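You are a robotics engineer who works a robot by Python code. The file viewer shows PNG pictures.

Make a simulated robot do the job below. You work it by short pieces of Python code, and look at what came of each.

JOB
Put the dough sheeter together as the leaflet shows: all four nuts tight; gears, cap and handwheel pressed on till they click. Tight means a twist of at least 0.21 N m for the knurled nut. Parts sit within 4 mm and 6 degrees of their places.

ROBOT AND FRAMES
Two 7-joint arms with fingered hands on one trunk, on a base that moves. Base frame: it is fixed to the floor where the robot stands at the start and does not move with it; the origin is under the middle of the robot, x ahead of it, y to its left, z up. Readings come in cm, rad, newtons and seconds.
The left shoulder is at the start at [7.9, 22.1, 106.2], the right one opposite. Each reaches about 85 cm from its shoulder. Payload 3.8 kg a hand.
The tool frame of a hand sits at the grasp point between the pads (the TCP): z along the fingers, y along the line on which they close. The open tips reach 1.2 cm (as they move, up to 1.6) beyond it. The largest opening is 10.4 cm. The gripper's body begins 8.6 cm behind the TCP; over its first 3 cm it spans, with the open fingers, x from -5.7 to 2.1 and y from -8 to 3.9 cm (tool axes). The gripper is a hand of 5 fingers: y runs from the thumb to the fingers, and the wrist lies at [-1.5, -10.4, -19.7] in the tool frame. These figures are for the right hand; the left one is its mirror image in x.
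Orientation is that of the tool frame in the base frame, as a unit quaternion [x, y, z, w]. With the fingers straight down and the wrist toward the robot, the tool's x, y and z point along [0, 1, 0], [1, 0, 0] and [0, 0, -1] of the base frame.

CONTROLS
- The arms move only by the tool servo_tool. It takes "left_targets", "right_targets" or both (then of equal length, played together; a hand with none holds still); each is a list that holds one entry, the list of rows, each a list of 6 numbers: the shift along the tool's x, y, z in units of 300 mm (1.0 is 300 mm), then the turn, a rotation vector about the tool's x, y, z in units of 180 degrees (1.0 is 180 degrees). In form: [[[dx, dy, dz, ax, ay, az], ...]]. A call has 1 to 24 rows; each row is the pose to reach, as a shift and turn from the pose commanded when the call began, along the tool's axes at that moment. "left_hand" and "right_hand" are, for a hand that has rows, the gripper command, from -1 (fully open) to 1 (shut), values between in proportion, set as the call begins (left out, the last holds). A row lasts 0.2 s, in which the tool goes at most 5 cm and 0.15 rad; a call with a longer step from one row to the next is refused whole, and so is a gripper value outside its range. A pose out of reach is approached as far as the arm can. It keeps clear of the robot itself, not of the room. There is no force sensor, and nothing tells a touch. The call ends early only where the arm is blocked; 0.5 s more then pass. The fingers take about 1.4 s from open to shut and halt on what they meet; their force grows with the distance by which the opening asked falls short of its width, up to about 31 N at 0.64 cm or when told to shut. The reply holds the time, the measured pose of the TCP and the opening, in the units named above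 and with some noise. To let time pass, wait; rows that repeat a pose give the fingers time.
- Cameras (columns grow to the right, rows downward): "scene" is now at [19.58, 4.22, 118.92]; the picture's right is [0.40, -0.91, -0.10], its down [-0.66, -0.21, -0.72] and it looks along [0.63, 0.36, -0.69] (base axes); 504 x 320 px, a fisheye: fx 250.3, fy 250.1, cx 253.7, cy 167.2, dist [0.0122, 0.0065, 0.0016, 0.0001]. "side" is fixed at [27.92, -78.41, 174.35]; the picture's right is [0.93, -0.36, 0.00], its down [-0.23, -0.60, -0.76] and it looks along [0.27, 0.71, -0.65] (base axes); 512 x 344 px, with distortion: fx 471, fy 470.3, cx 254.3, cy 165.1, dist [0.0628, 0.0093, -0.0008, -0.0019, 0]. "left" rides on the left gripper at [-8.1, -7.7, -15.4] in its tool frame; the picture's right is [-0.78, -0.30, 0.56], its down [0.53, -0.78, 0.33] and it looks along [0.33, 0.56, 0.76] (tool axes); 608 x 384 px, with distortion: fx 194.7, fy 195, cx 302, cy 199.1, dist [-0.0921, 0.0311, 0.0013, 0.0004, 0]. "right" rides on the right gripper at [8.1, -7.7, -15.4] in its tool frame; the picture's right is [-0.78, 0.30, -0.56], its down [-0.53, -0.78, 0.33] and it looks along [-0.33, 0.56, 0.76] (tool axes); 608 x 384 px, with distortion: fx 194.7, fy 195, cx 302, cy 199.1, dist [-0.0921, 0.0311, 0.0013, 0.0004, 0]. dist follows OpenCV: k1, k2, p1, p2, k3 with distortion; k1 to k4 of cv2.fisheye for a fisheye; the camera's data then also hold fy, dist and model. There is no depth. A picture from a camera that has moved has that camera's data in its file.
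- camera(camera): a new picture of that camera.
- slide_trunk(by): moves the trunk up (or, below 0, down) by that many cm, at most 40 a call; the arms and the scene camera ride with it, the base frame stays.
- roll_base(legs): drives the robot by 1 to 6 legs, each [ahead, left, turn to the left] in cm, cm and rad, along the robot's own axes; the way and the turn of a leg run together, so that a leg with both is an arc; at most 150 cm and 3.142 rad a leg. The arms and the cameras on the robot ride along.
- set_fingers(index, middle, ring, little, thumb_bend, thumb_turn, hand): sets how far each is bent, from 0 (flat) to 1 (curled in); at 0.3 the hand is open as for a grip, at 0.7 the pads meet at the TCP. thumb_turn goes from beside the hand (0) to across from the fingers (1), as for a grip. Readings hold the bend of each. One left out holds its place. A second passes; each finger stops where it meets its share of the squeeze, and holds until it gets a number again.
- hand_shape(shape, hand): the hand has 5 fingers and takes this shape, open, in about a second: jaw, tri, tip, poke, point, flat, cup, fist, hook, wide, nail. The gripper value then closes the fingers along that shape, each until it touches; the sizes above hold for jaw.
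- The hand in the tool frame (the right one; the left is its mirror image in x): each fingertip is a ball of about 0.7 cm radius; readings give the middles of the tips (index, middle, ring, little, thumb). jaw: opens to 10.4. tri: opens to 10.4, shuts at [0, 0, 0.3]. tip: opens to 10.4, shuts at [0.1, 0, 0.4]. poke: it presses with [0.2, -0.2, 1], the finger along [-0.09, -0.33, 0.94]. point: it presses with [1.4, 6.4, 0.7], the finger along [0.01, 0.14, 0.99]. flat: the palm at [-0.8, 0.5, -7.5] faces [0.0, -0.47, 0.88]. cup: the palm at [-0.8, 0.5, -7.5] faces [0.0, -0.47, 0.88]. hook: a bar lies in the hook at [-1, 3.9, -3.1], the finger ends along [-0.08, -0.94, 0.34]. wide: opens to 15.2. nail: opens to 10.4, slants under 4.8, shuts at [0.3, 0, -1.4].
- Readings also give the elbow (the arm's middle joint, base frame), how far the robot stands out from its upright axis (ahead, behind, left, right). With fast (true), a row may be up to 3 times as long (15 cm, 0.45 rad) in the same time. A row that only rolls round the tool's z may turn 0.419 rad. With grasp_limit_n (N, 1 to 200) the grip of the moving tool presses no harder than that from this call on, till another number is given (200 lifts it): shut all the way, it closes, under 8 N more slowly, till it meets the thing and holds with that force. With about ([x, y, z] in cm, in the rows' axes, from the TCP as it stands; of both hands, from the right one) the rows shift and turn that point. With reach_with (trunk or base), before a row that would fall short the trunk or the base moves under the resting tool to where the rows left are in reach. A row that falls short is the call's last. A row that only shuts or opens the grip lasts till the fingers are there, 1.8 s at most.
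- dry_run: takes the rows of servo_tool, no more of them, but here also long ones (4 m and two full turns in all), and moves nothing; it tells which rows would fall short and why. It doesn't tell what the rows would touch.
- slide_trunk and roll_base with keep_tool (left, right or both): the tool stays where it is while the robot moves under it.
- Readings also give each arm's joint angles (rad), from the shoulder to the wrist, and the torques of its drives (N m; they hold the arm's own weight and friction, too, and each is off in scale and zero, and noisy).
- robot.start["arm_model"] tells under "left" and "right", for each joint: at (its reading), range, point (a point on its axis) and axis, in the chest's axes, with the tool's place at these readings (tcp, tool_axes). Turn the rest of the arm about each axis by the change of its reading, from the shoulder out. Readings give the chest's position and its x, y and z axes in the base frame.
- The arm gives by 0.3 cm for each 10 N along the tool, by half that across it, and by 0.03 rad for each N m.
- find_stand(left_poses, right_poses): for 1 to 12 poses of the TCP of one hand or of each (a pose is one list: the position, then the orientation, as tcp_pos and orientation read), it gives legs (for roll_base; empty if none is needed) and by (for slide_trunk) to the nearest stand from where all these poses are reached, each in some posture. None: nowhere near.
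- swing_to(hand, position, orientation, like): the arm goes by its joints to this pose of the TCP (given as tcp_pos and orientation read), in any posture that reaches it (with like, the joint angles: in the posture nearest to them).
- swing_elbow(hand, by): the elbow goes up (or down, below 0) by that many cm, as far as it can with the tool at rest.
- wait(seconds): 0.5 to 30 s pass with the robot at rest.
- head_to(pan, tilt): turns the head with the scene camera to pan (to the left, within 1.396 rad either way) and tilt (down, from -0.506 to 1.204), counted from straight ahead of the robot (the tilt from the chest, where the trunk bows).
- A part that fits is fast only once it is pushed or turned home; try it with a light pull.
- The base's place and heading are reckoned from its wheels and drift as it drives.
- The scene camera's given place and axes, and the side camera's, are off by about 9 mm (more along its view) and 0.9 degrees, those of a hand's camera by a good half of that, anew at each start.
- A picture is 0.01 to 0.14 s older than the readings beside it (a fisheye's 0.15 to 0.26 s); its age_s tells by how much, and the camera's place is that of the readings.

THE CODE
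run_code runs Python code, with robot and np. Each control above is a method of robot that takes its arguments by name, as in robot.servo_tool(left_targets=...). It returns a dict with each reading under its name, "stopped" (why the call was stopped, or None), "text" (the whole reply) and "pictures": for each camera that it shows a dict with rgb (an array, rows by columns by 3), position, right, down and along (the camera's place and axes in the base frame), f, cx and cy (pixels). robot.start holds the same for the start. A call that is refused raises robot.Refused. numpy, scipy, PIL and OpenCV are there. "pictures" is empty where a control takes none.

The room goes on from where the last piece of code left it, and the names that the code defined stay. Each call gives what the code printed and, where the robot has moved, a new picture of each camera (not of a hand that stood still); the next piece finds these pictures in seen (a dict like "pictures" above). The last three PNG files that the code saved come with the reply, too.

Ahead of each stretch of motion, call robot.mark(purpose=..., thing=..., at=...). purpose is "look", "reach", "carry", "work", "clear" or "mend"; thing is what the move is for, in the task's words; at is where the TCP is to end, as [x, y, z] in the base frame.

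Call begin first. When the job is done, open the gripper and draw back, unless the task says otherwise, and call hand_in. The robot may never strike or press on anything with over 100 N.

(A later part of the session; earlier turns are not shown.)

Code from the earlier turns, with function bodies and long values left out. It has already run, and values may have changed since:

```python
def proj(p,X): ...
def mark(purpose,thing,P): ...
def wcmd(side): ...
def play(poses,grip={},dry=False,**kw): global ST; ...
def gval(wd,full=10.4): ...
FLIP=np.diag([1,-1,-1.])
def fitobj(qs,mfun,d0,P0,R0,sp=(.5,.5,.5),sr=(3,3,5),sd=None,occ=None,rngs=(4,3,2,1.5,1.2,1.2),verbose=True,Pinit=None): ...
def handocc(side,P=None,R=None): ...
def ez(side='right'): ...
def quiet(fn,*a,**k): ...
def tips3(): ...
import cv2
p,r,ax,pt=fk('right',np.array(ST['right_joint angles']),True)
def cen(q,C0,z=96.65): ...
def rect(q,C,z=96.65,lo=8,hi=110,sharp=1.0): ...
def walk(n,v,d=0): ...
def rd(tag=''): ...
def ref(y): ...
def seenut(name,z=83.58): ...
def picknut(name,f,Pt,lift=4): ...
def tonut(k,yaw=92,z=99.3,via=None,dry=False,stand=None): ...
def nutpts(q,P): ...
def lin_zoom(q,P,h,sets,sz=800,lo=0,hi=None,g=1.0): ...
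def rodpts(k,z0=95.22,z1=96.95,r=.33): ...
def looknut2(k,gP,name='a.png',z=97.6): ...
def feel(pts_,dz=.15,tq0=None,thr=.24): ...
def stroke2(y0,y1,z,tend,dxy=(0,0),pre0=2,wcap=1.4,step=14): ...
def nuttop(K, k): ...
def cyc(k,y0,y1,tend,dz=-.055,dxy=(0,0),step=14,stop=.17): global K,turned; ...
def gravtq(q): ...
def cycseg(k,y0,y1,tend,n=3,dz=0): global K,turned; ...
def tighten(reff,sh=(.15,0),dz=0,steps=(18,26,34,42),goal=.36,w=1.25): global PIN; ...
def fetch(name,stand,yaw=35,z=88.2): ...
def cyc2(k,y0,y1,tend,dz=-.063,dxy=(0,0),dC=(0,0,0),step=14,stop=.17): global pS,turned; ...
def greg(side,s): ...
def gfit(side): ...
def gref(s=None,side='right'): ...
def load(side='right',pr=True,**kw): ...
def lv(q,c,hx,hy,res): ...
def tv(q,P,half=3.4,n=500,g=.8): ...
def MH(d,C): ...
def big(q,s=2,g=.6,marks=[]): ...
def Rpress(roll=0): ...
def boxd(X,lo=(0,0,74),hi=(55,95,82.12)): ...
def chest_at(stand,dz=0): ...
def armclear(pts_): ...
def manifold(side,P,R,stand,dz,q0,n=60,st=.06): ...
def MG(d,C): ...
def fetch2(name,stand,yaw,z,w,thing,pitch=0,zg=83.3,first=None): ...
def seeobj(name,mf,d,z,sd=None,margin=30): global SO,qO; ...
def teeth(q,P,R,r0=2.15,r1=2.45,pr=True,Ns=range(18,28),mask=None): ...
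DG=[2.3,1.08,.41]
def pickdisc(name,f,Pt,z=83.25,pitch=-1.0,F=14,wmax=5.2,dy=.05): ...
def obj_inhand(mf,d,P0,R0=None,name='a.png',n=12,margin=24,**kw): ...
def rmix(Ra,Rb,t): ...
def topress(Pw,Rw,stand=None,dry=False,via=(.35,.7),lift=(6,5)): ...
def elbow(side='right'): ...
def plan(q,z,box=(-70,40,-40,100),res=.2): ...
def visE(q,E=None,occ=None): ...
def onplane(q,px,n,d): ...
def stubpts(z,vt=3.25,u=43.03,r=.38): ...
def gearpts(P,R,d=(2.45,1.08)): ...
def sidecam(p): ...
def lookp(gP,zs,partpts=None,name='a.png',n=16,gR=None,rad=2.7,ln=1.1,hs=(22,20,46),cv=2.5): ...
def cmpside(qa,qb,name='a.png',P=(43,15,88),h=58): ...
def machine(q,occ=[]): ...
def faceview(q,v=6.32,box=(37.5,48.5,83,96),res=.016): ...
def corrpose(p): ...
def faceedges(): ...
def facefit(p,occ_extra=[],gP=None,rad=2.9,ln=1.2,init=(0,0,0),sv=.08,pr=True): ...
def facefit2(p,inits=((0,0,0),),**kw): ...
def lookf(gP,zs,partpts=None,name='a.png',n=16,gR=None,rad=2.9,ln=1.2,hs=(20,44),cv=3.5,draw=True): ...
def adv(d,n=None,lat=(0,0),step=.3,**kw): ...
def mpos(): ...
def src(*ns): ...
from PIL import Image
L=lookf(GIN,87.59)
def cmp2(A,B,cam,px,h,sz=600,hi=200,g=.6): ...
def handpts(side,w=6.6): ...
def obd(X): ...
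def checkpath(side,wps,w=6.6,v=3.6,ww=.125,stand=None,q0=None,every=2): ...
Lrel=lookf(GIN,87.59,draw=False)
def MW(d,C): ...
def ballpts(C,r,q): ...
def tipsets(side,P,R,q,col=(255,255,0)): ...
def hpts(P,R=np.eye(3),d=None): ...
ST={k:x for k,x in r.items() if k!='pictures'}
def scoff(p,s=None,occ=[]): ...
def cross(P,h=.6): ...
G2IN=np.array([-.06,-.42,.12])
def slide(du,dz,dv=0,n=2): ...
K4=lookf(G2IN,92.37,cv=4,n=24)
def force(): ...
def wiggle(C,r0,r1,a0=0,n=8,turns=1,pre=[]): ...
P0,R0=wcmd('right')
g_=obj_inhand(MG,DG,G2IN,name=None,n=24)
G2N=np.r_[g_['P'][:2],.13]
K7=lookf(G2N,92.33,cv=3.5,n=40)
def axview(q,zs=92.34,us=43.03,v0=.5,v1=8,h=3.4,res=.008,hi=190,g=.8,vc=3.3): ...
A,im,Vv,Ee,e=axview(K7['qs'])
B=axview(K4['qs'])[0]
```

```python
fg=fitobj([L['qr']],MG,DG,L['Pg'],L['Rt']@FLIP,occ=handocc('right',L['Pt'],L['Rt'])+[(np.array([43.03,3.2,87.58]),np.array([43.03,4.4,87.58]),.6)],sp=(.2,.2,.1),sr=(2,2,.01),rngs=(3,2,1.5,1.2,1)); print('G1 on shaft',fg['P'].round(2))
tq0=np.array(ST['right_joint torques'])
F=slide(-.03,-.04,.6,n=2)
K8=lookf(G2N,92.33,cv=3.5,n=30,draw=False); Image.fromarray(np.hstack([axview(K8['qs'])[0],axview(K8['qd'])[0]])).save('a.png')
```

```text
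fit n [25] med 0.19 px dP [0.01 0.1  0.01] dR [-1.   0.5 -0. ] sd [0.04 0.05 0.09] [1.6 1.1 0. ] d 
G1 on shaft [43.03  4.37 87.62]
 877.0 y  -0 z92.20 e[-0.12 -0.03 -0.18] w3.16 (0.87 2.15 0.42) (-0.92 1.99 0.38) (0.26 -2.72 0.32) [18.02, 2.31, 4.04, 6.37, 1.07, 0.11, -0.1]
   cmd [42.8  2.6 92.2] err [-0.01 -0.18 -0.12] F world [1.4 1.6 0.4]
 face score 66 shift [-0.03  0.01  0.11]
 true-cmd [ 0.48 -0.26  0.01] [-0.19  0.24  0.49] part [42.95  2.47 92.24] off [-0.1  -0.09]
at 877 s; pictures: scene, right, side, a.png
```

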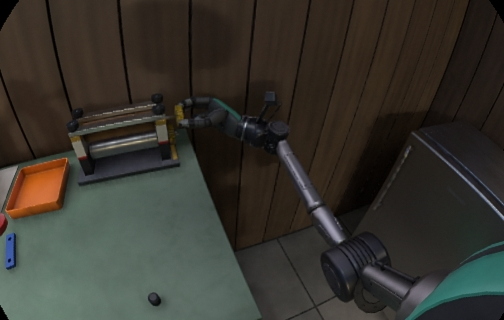

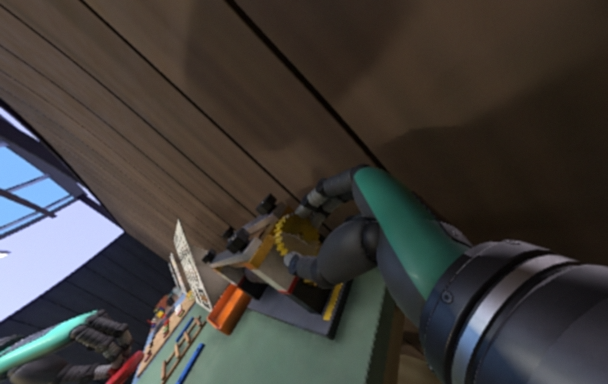

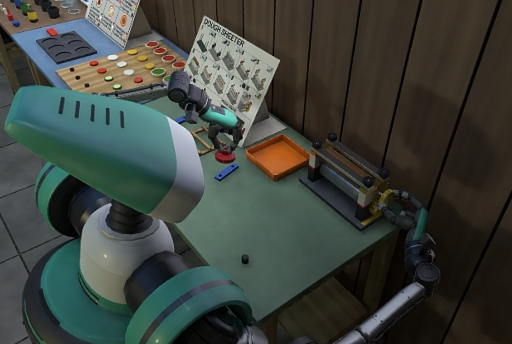

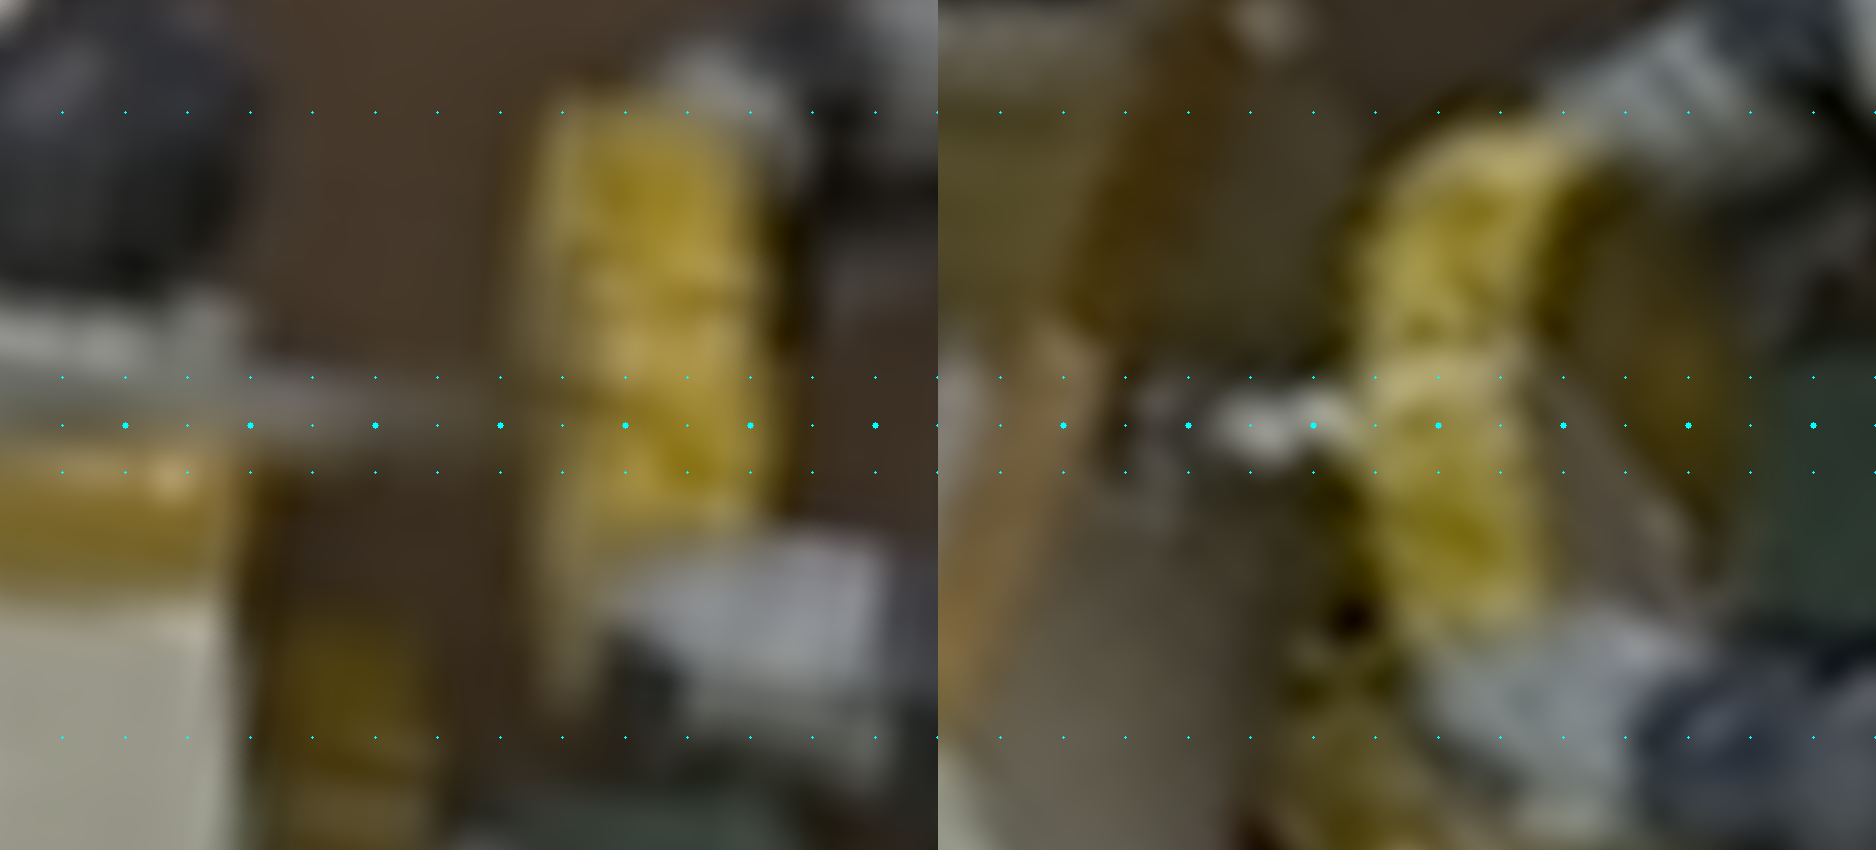

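```python
tq0=np.array(ST['right_joint torques'])
F=slide(0,.03,.5,n=2)
K9=lookf(G2N,92.33,cv=3.5,n=20,draw=False); Image.fromarray(np.hstack([axview(K9['qs'])[0],axview(K9['qd'])[0]])).save('a.png')
```

```text
877.6 y  -0 z92.23 e[ 0.06 -0.   -0.49] w3.14 (0.91 2.00 0.42) (-0.92 1.99 0.38) (0.26 -2.72 0.32) [18.5, 0.12, 2.36, 6.84, 1.1, -0.29, -0.12]
   cmd [42.81  3.1  92.23] err [-0.02 -0.49  0.06] F world [0.3 4.5 0.4]
 face score 69 shift [-0.23  0.01  0.06]
 true-cmd [ 0.5  -0.52 -0.03] [-0.15  0.29  0.36] part [42.98  2.71 92.24] off [-0.07 -0.09]
at 878 s; pictures: scene, side, a.png
```

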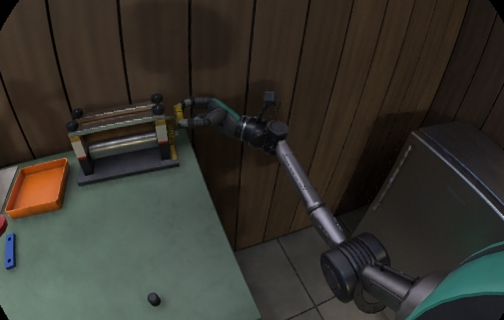

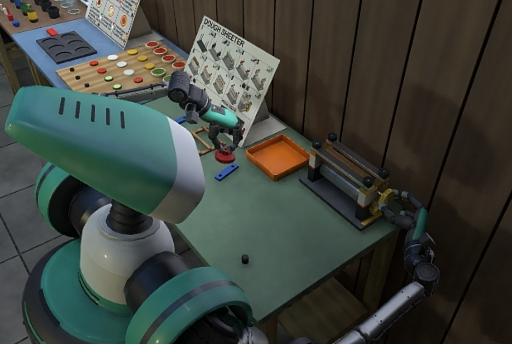

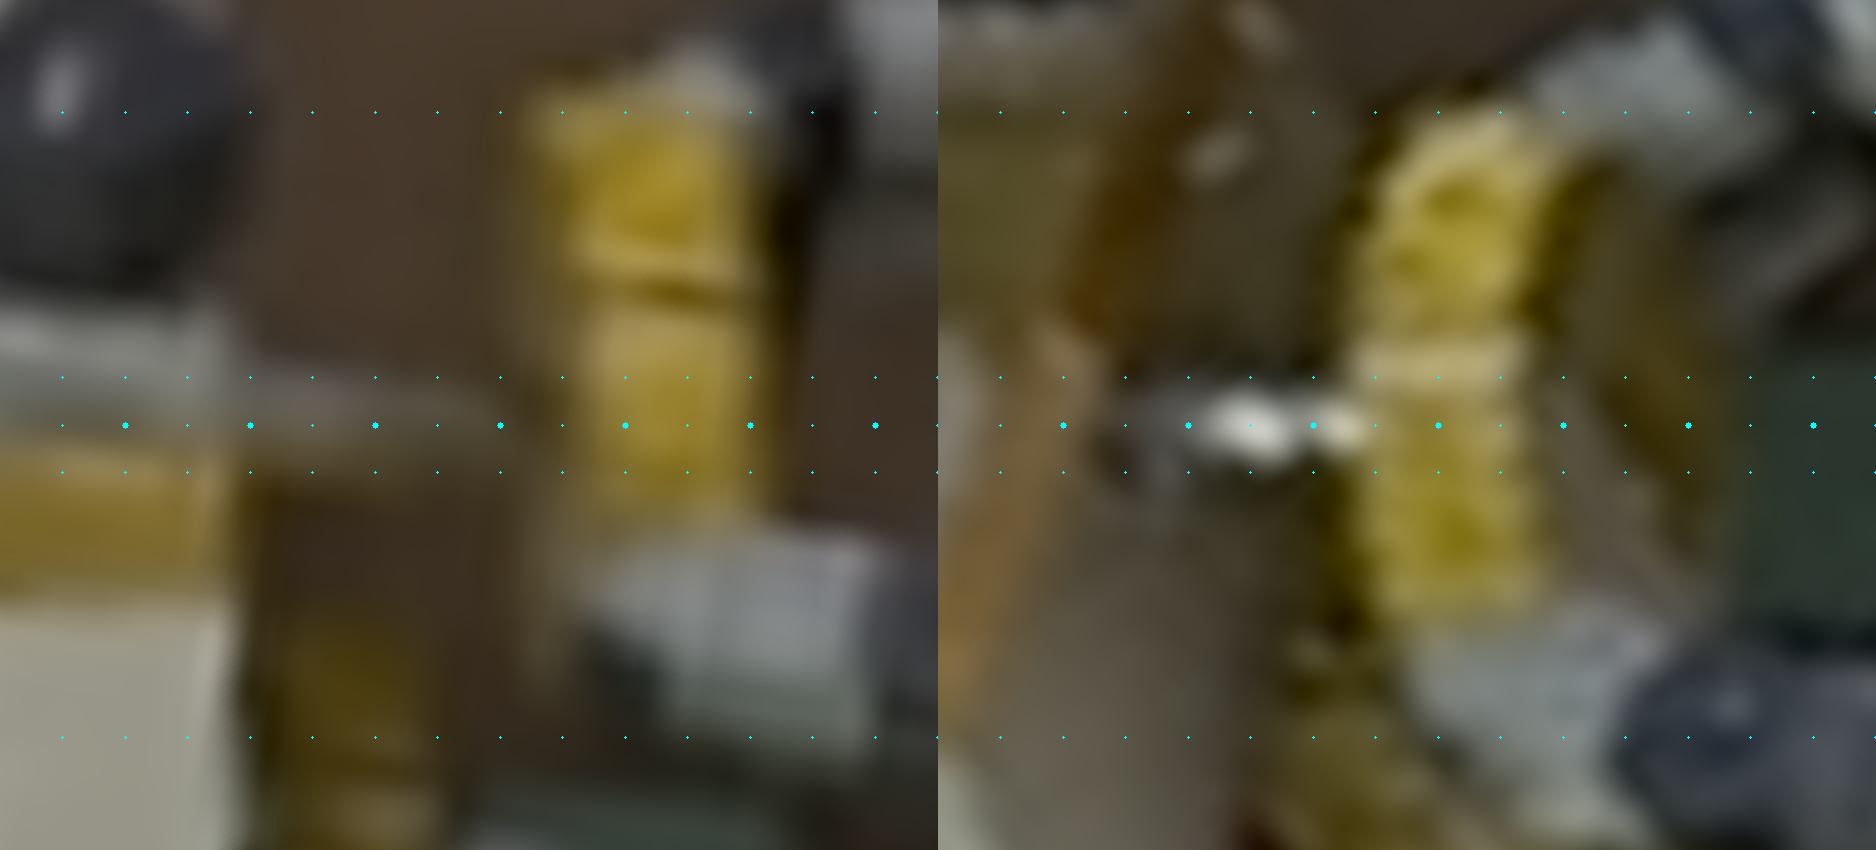

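```python
R0=wcmd('right')[1]; C=np.array([42.77,3.05,92.16]); a0=-119
def circ_(r,a): return C+[r*np.cos(np.radians(a)),0,r*np.sin(np.radians(a))]
quiet(play,{'right':[(p,R0) for p in (C,circ_(.13,a0),circ_(.26,a0),circ_(.38,a0))]}); F=force()
def caught(): return F[1]<2.0 and ez()[1]>-.33
if not caught():
    F=wiggle(C,.38,.40,a0=a0,n=10)
K9=lookf(G2N,92.33,cv=3.5,n=20,draw=False); Image.fromarray(np.hstack([axview(K9['qs'])[0],axview(K9['qd'])[0]])).save('a.png'); rd()
```

```text
t 878.7 cmd [42.59  3.05 91.83] err [ 0.01 -0.25 -0.07] F [-0.8  4.  -1.1]
   t 881.0 cmd [42.58  3.05 91.81] err [ 0.2  -0.29  0.12] F [-4.8 -0.4 -0.7]
 face score 71 shift [-0.17  0.03  0.06]
 true-cmd [ 0.6  -0.28  0.04] [-0.19  0.26  0.36] part [42.84  2.9  91.89] off [-0.21 -0.44]
 881.0 y  -0 z91.81 e[ 0.08  0.22 -0.29] w3.02 (0.77 2.22 0.41) (-0.98 2.10 0.42) (0.19 -2.54 0.28) [17.45, 2.11, 3.45, 6.09, 1.15, -0.87, -0.21]
at 881 s; pictures: scene, right, side, a.png
```

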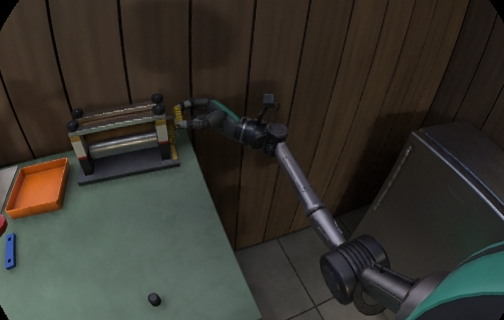

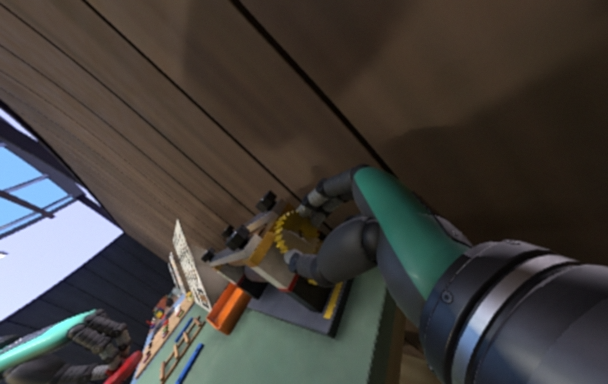

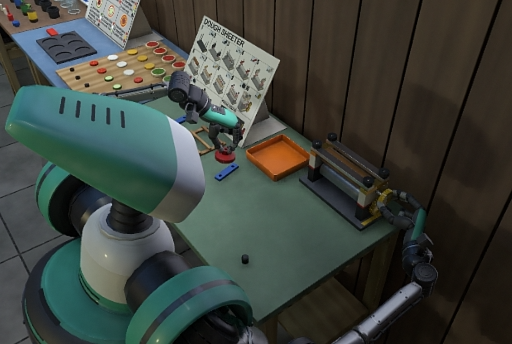

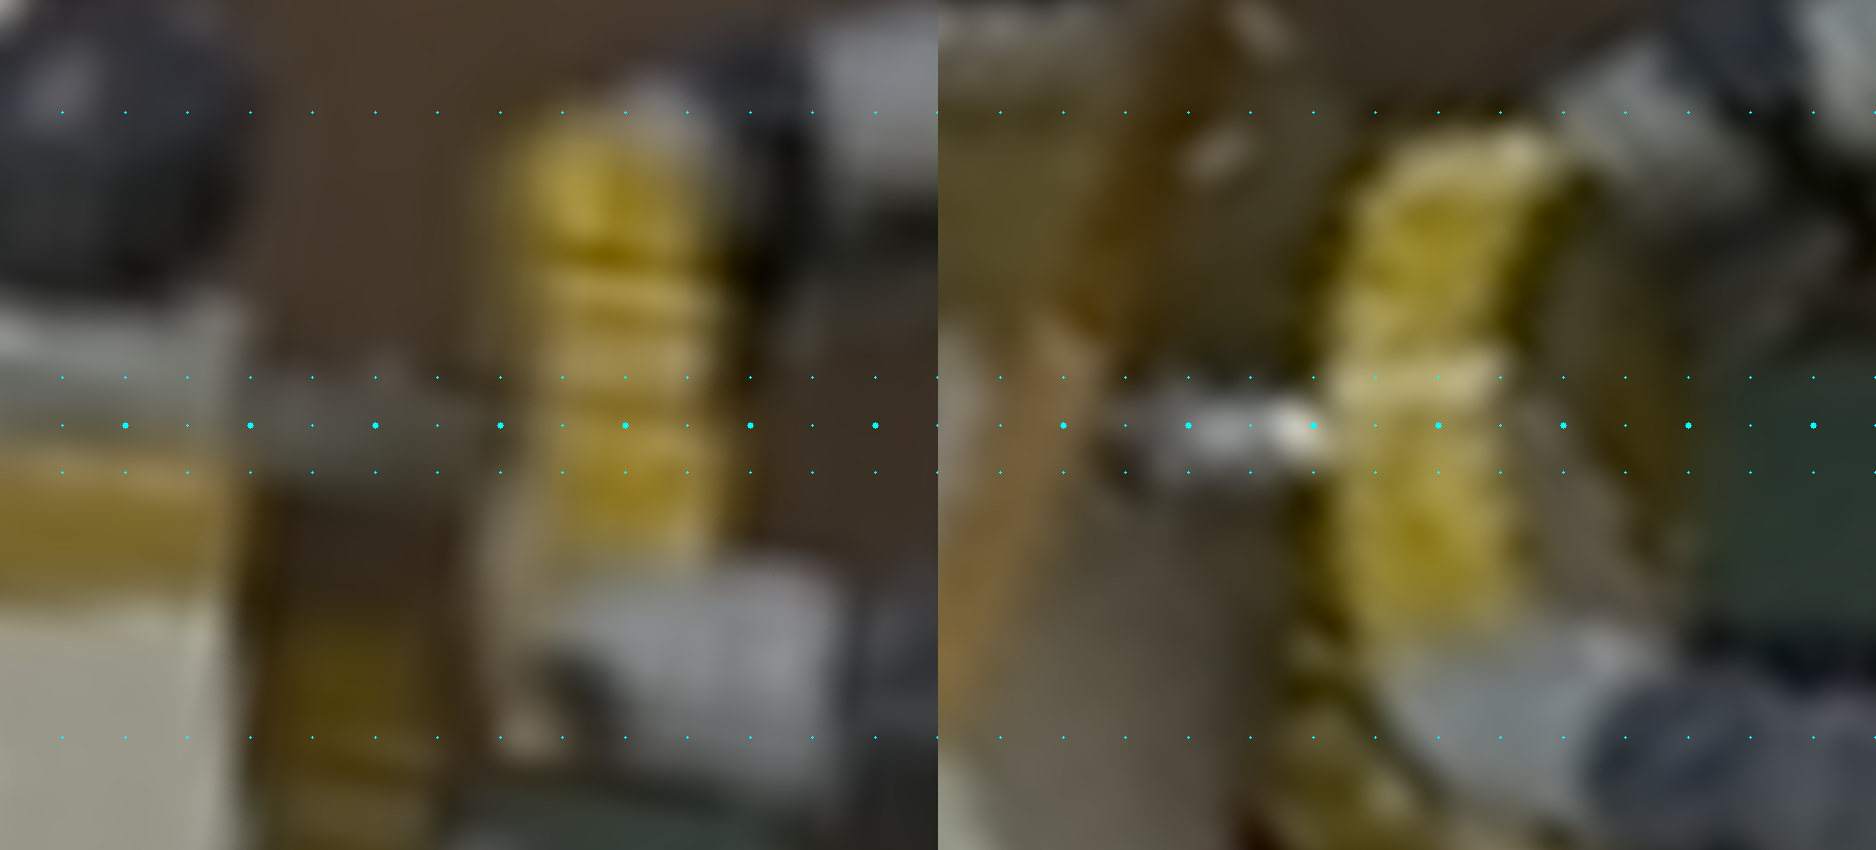

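```python
mark('work','second gear',[43.05,4.9,92.2])
F=adv(.6,lat=(.3,.1))
g_=obj_inhand(MG,DG,G2N,name=None,n=24); G2N=np.r_[g_['P'][:2],.13]
K10=lookf(G2N,92.33,cv=4.5,n=20)
```

```text
881.7 y  -0 z91.91 e[ 0.09 -0.02 -0.15] w3.02 (0.85 2.09 0.41) (-0.91 1.94 0.46) (0.14 -2.58 0.34) [18.42, 2.11, 3.65, 6.39, 0.99, 0.04, -0.08]
   cmd [42.88  3.65 91.91] err [-0.04 -0.15  0.08] F world [0.3 0.9 0. ] M [ 0.   -0.01  0.04]
fit n [36] med 0.35 px dP [ 0.11 -0.09 -0.03] dR [1.2 1.6 0. ] sd [0.04 0.05 0.09] [2.  1.8 0. ] d 
 in tool [ 0.2  -0.23  0.16] axis [1.6 1.2]
 face score 66 shift [-0.16 -0.02 -0.01]
 true-cmd [ 0.47 -0.17 -0.12] [-0.16  0.22  0.53] part [43.09  3.61 91.95] off [ 0.04 -0.38]
at 882 s; pictures: scene, right, side, a.png
```

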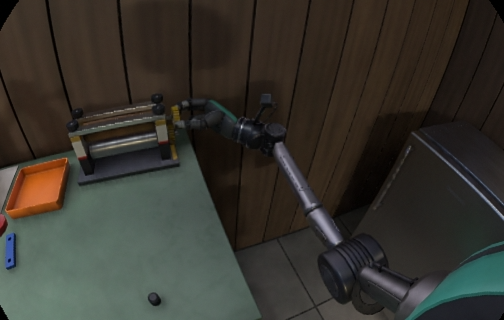

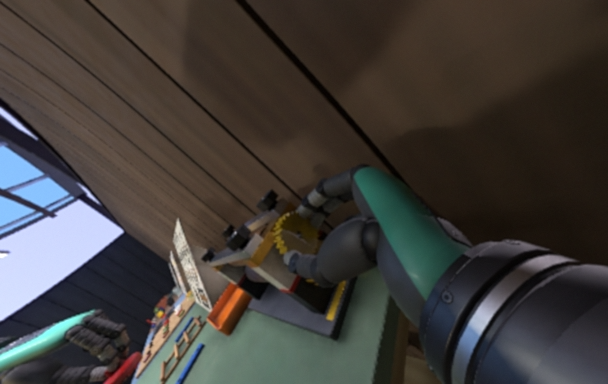

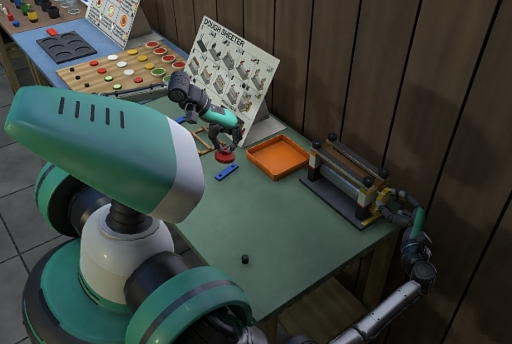

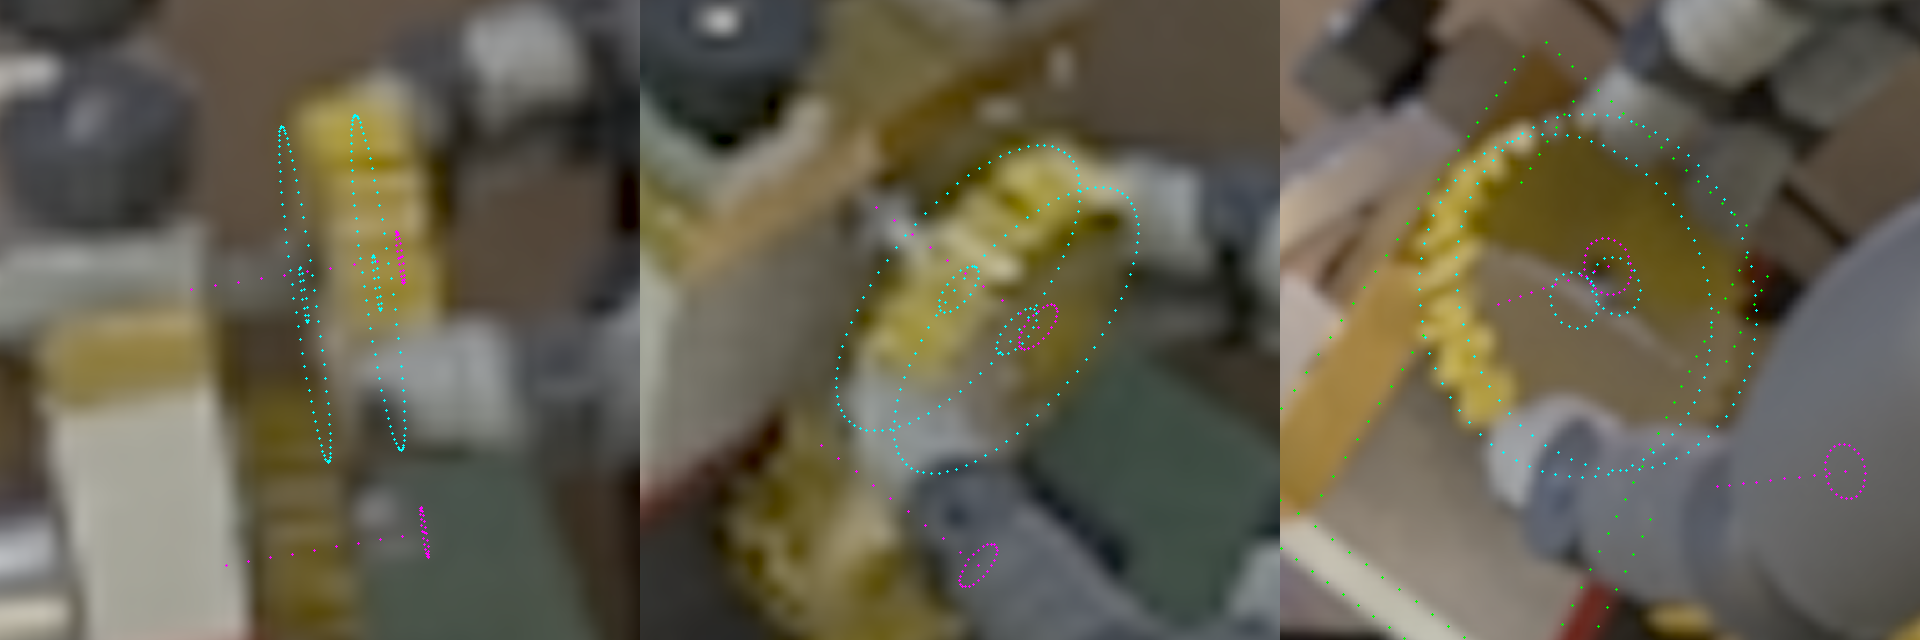

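```python
A0=axview(K10['qs'],v0=1.5,v1=8,vc=4.5)[0]
G2N=np.array([.37,-.39,-.2])
for i in range(4):
    F=adv(.4)
    if F[1]>4: break
K11=lookf(G2N,92.33,cv=5,n=20,draw=False)
Image.fromarray(np.hstack([A0,axview(K11['qs'],v0=1.5,v1=8,vc=4.5)[0]])).save('a.png')
```

```text
882.4 y  -0 z91.91 e[ 0.04  0.11 -0.16] w2.98 (0.78 2.03 0.38) (-0.91 1.94 0.46) (0.15 -2.69 0.32) [17.07, 1.88, 3.22, 6.02, 0.73, 0.14, -0.13]
   cmd [42.88  4.05 91.91] err [ 0.11 -0.16  0.06] F world [ 1.   1.5 -1.4] M [-0.   -0.    0.04]
 883.1 y  -0 z91.91 e[ 0.    0.11 -0.19] w2.89 (0.79 2.13 0.40) (-0.83 1.93 0.40) (0.15 -2.69 0.32) [17.53, 1.23, 2.6, 5.73, 0.69, -0.16, -0.18]
   cmd [42.89  4.45 91.91] err [ 0.11 -0.19  0.02] F world [ 0.6  2.8 -1.6] M [ 0. -0.  0.]
 883.8 y  -0 z91.91 e[-0.12  0.01 -0.2 ] w2.89 (0.79 2.13 0.40) (-0.83 1.93 0.40) (0.15 -2.69 0.32) [16.59, 0.7, 2.11, 5.96, 0.58, -0.34, -0.16]
   cmd [42.89  4.85 91.91] err [ 0.04 -0.2  -0.12] F world [ 0.   3.8 -2.1] M [-0.   -0.    0.06]
 884.4 y  -0 z91.91 e[ 0.06 -0.1  -0.31] w2.89 (0.79 2.13 0.40) (-0.83 1.93 0.40) (0.14 -2.58 0.30) [17.71, -0.37, 1.73, 6.45, 0.83, -0.53, -0.12]
   cmd [42.89  5.25 91.91] err [-0.11 -0.31  0.04] F world [-0.1  5.5 -0.7] M [ 0.   -0.    0.07]
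 face score 65 shift [-0.1  -0.01  0.2 ]
 true-cmd [ 0.52 -0.44 -0.09] [-0.21  0.21  0.51] part [42.96  4.61 92.12] off [-0.09 -0.21]
at 884 s; pictures: scene, right, side, a.png
```

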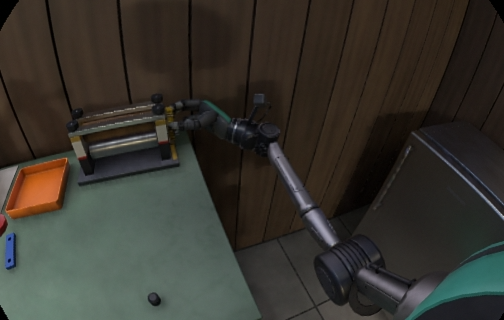

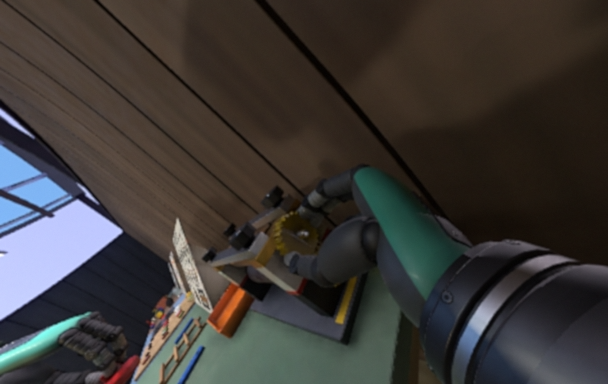

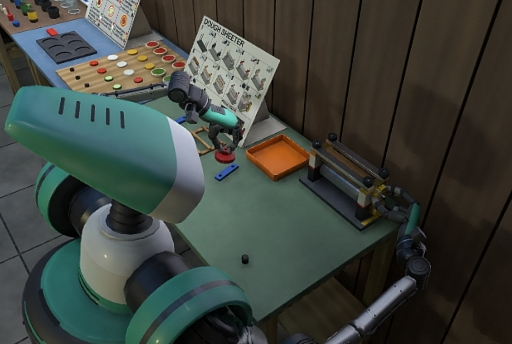

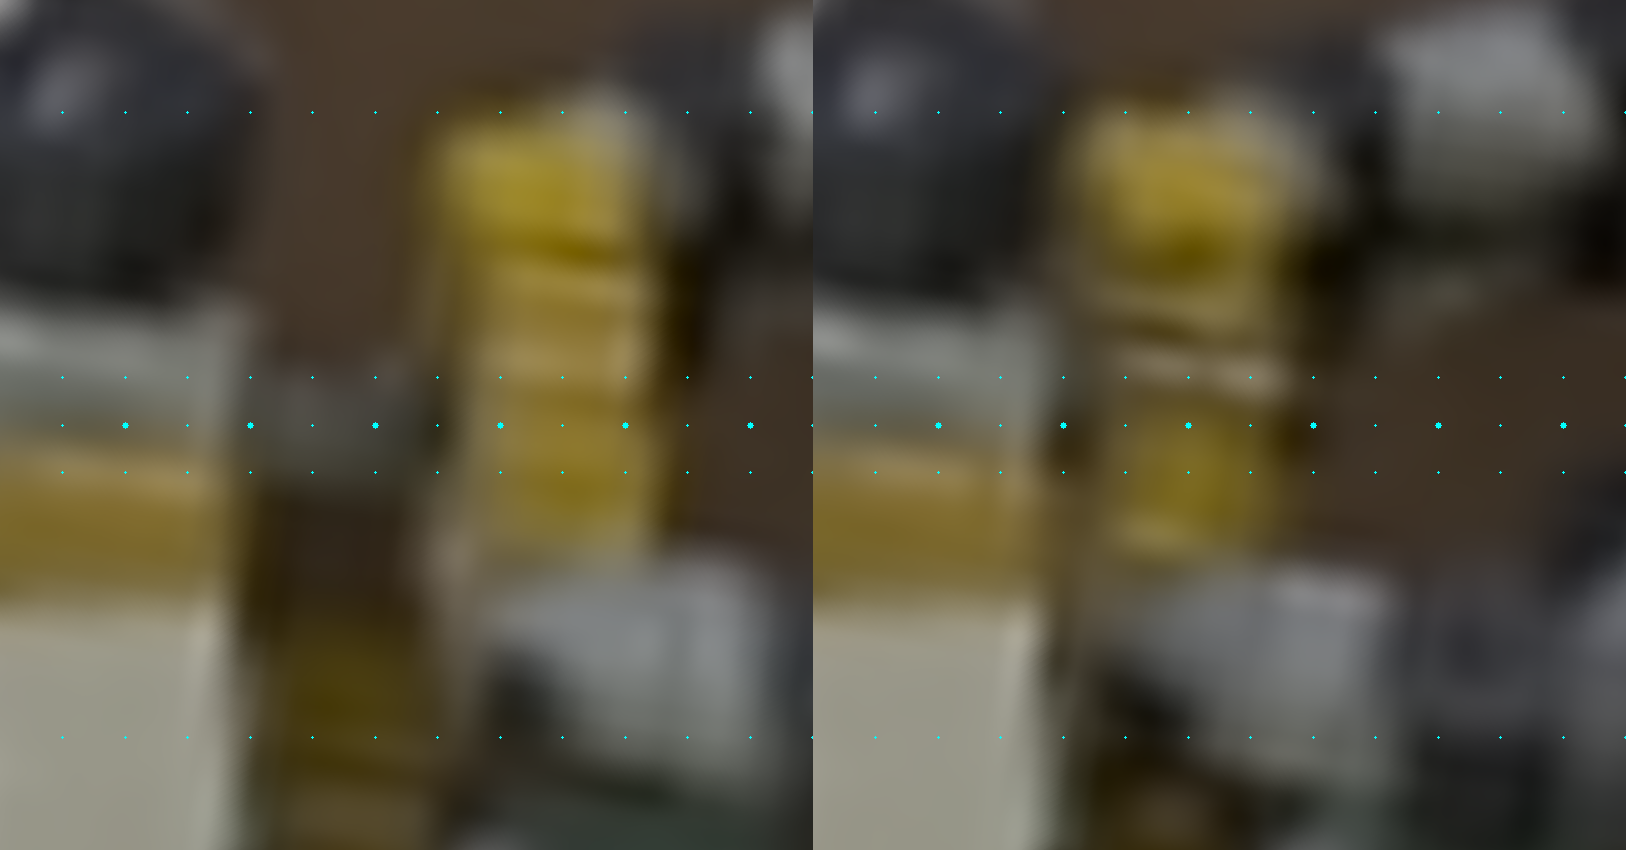

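```python
F=adv(.3,lat=(0,.08))
for i in range(4):
    if F[1]>13.5: break
    F=adv(.25)
mpos()
K12=lookf(G2N,92.33,cv=5,n=20)
Image.fromarray(np.hstack([axview(K12['qs'],v0=1.5,v1=8,vc=4.5,zs=90,h=5.5,res=.012)[0],axview(K12['qd'],v0=1.5,v1=8,vc=4.5,zs=90,h=5.5,res=.012)[0]])).save('b.png')
```

```text
885.1 y  -0 z91.99 e[-0.04  0.11 -0.54] w2.89 (0.79 2.13 0.40) (-0.83 1.93 0.40) (0.14 -2.58 0.30) [17.68, -1.59, 0.81, 6.99, 0.84, -0.74, -0.11]
   cmd [42.9   5.55 91.99] err [ 0.12 -0.54 -0.02] F world [ 0.   8.  -0.4] M [-0.  -0.   0.1]
 886.0 y  -0 z91.99 e[-0.04  0.22 -0.76] w2.90 (0.80 1.94 0.37) (-0.83 1.93 0.40) (0.09 -2.69 0.29) [17.4, -2.5, -0.12, 7.45, 0.86, -1.13, -0.15]
   cmd [42.9   5.8  91.99] err [ 0.22 -0.76 -0.  ] F world [-1.2  9.7 -0.4] M [-0.   -0.    0.07]
 886.9 y  -0 z91.99 e[-0.22  0.03 -0.8 ] w2.99 (0.97 1.91 0.38) (-0.97 1.73 0.18) (-0.03 -2.80 0.31) [20.89, -4.36, -0.2, 9.24, 1.7, -1.09, -0.08]
   cmd [42.9   6.05 91.99] err [ 0.07 -0.8  -0.21] F world [ 0.  12.6  4.2] M [ 0.    0.   -0.03]
 887.8 y  -0 z91.99 e[-0.42  0.17 -1.07] w2.71 (1.12 2.05 0.56) (-1.09 1.41 0.13) (-0.17 -2.50 0.25) [23.13, -5.69, -0.45, 10.7, 2.2, -1.24, -0.09]
   cmd [42.9   6.3  91.99] err [ 0.24 -1.07 -0.38] F world [ 0.  14.8  7.1] M [ 0.01 -0.   -0.15]
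   machine [42.8  17.06] -0.62
 face score 68 shift [-0.32  0.    0.12]
 true-cmd [ 0.5  -1.1  -0.56] [-0.16  0.87  0.05] part [42.96  5.   91.74] off [-0.09 -0.59]
at 890 s; pictures: scene, right, left, side, a.png, b.png
```

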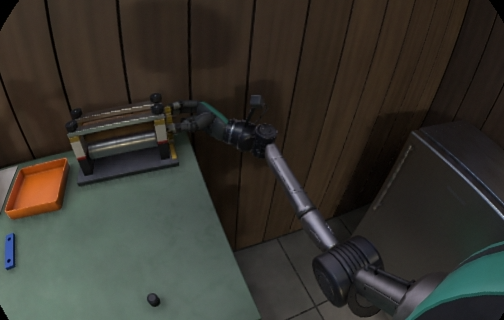

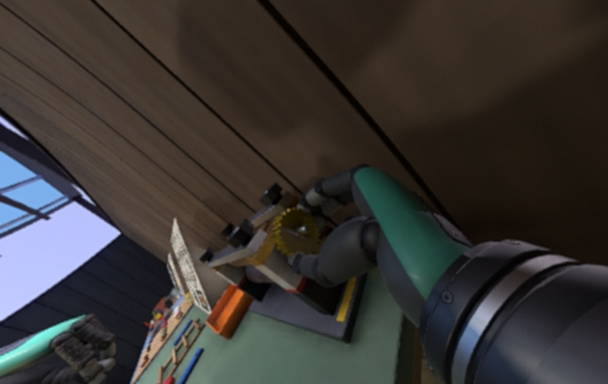

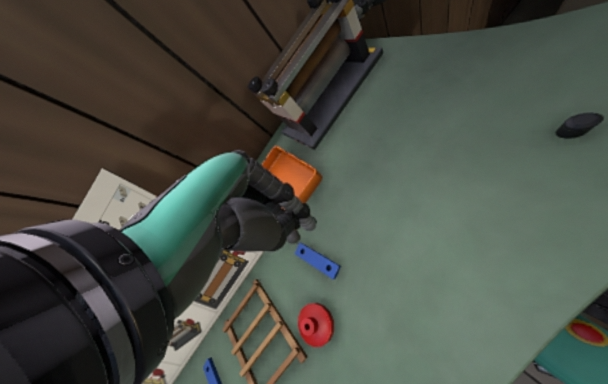

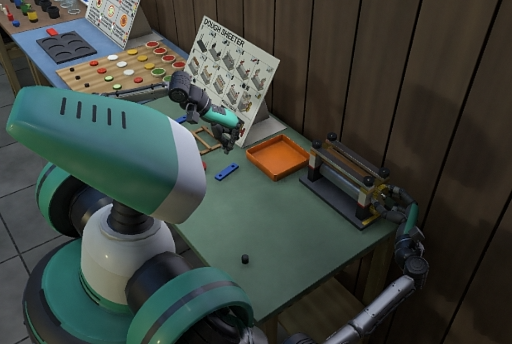

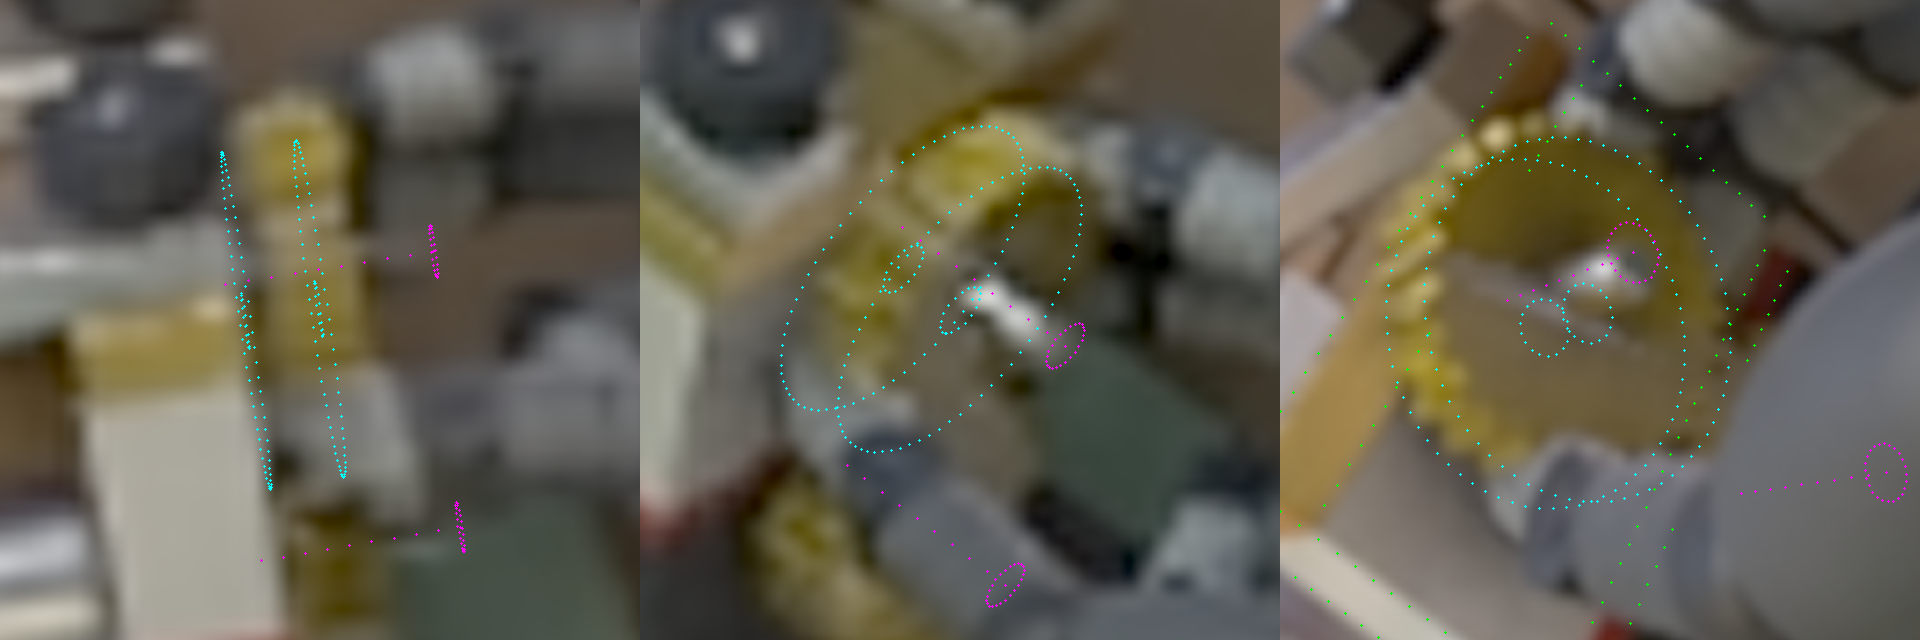

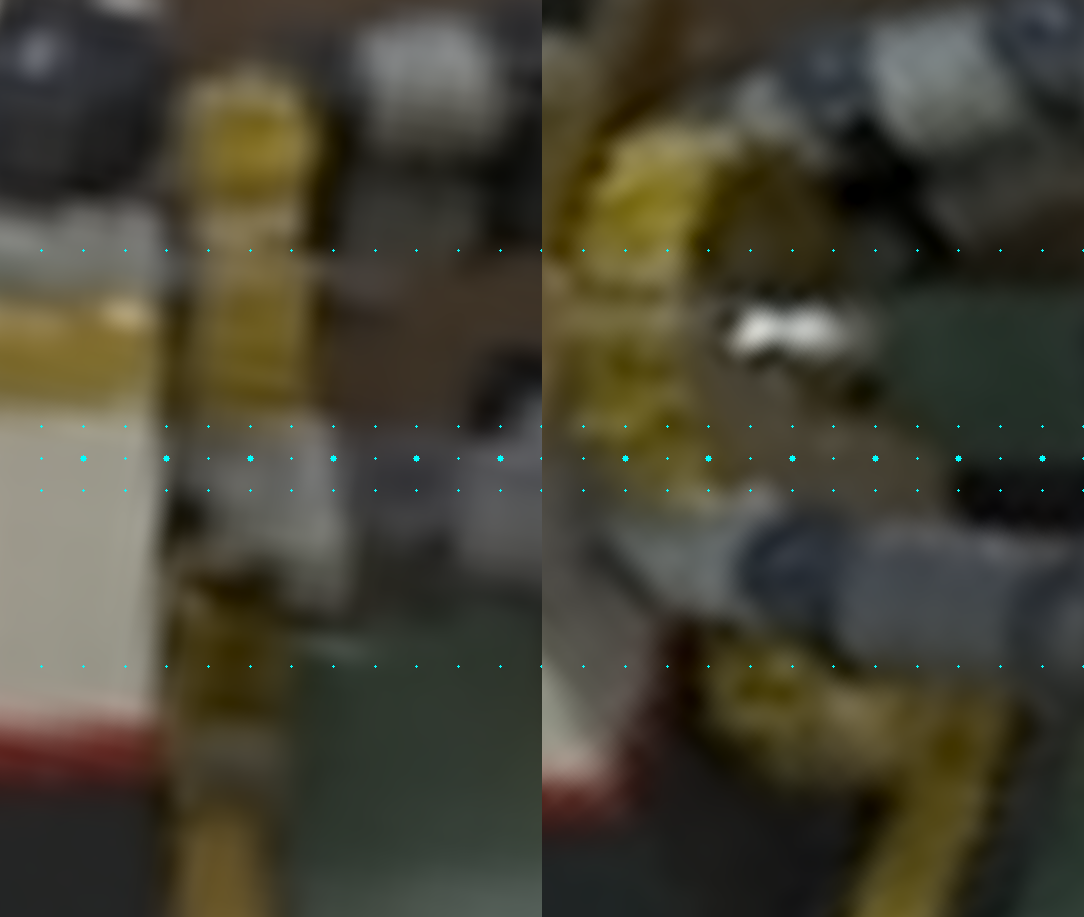

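```python
mark('mend','second gear (grip rolled off centre)',[42.8,4.7,92.27])
R0=wcmd('right')[1]
quiet(play,{'right':[(np.array([42.9,5.8,91.9]),R0),(np.array([42.9,5.3,91.8]),R0)]}); force()
quiet(play,{'right':[(np.array([42.88,5.2,91.85]),R0),(np.array([42.85,5.1,92.0]),R0),(np.array([42.8,4.95,92.2]),R0),(np.array([42.78,4.9,92.27]),R0)]},{'right':gval(5.6)},grasp_limit_n=200); force(); rd()
tq0=np.array(ST['right_joint torques'])
K13=lookf(np.array([0,-.3,.1]),92.33,cv=5,n=20)
```

```text
t 890.4 cmd [42.9  5.3 91.8] err [ 0.27 -0.02 -0.22] F [-3.7  1.6  3.2]
   t 891.7 cmd [42.78  4.9  92.27] err [ 0.03 -0.23  0.09] F [ 0.3  0.3 -0.4]
 891.7 y  -0 z92.27 e[ 0.08  0.04 -0.23] w6.01 (0.91 3.64 0.43) (-0.82 3.93 0.27) (0.17 -4.07 0.30) [17.67, 2.25, 3.82, 6.18, 1.0, 0.13, -0.11]
 face score 57 shift [-0.43  0.    0.23]
 true-cmd [ 0.32 -0.26  0.01] [-0.16  0.15  0.6 ] part [42.8   4.74 92.23] off [-0.25 -0.1 ]
at 892 s; pictures: scene, right, side, a.png
```

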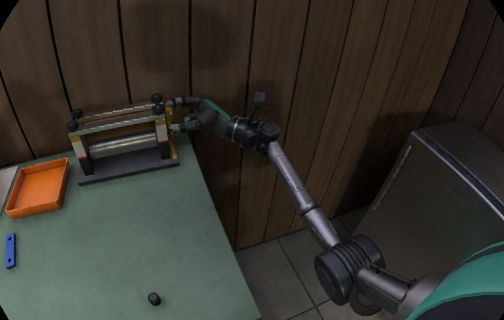

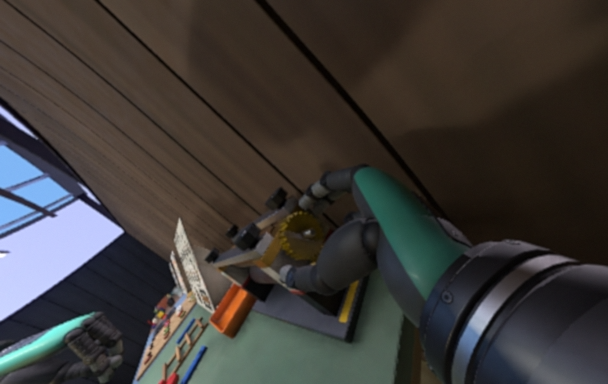

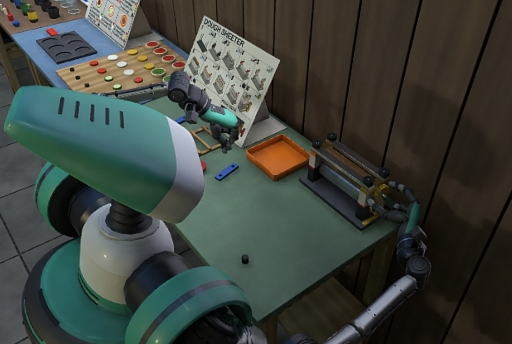

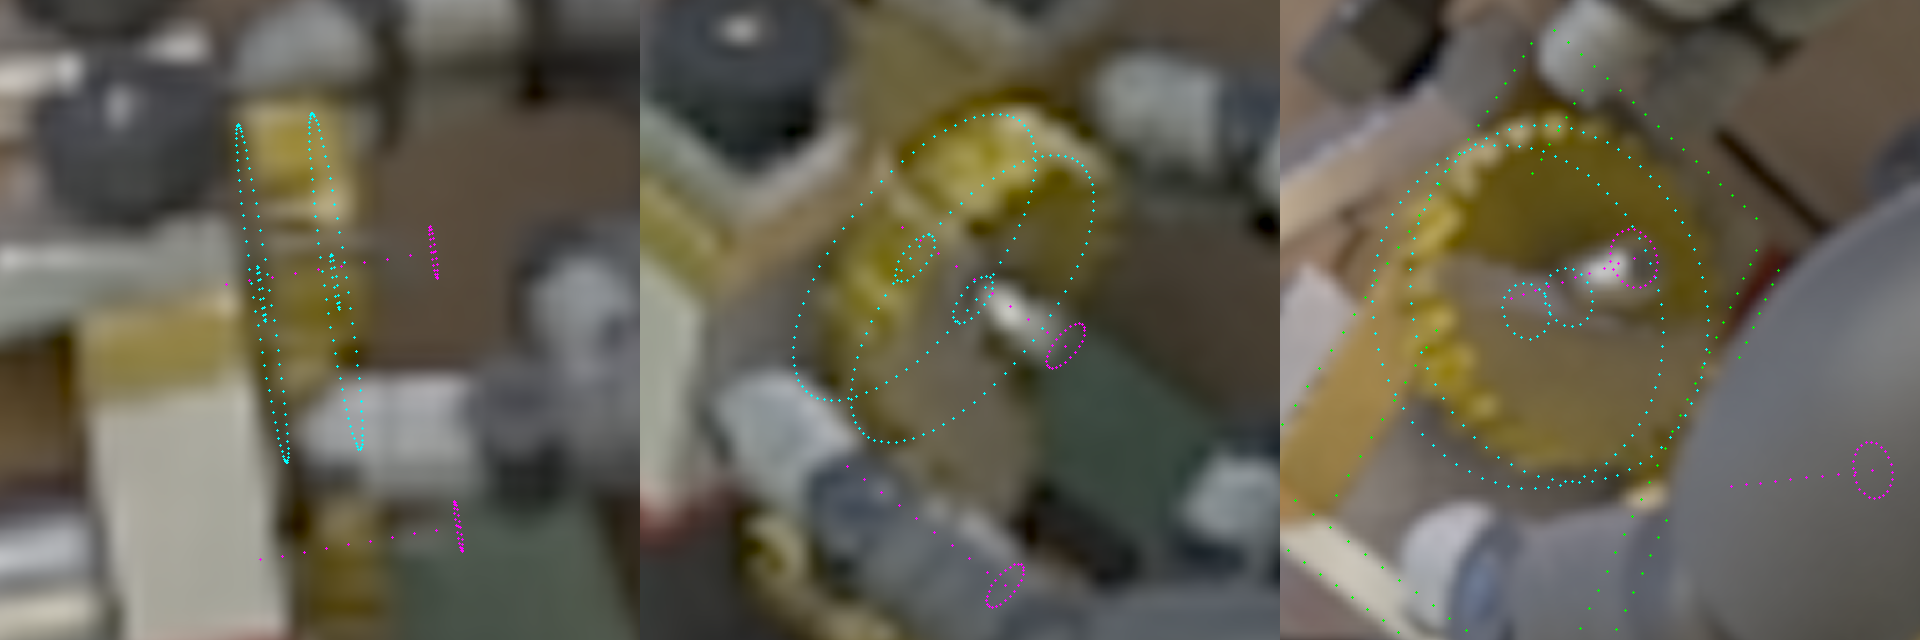

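```python
K13=lookf(np.array([0,-.1,0]),92.33,cv=5,n=40,draw=False)
kw=dict(v0=2,v1=7.5,vc=4.5,h=2.8,res=.012,g=.6,hi=170)
rows=[np.hstack([axview(X['qs'],zs=zs,**kw)[0] for X,zs in ((K7,92.34),(K13,92.34),(K7,87.58),(K13,87.58))]),
      np.hstack([axview(X['qd'],zs=zs,**kw)[0] for X,zs in ((Lrel,92.34),(K13,92.34),(K7,87.58),(Lrel,87.58))])]
Image.fromarray(np.vstack(rows)).save('a.png')
g_=obj_inhand(MG,[2.4,1.08,.41],(0,-.1,0),name='b.png',n=24,sp=(.3,.3,.3),sr=(1,1,.01))
```

```text
face score 57 shift [0.13 0.   0.24]
 true-cmd [ 0.87 -0.26  0.01] [-0.17  0.18  0.61] part [43.55  4.64 92.27] off [ 0.5  -0.06]
fit n [48] med 0.20 px dP [-0.09 -0.01 -0.05] dR [-0.1 -0.1  0. ] sd [0.04 0.05 0.11] [0.8 0.8 0. ] d 
 in tool [-0.09 -0.09  0.05] axis [-0.1 -0.1]
at 892 s; pictures: a.png, b.png
```

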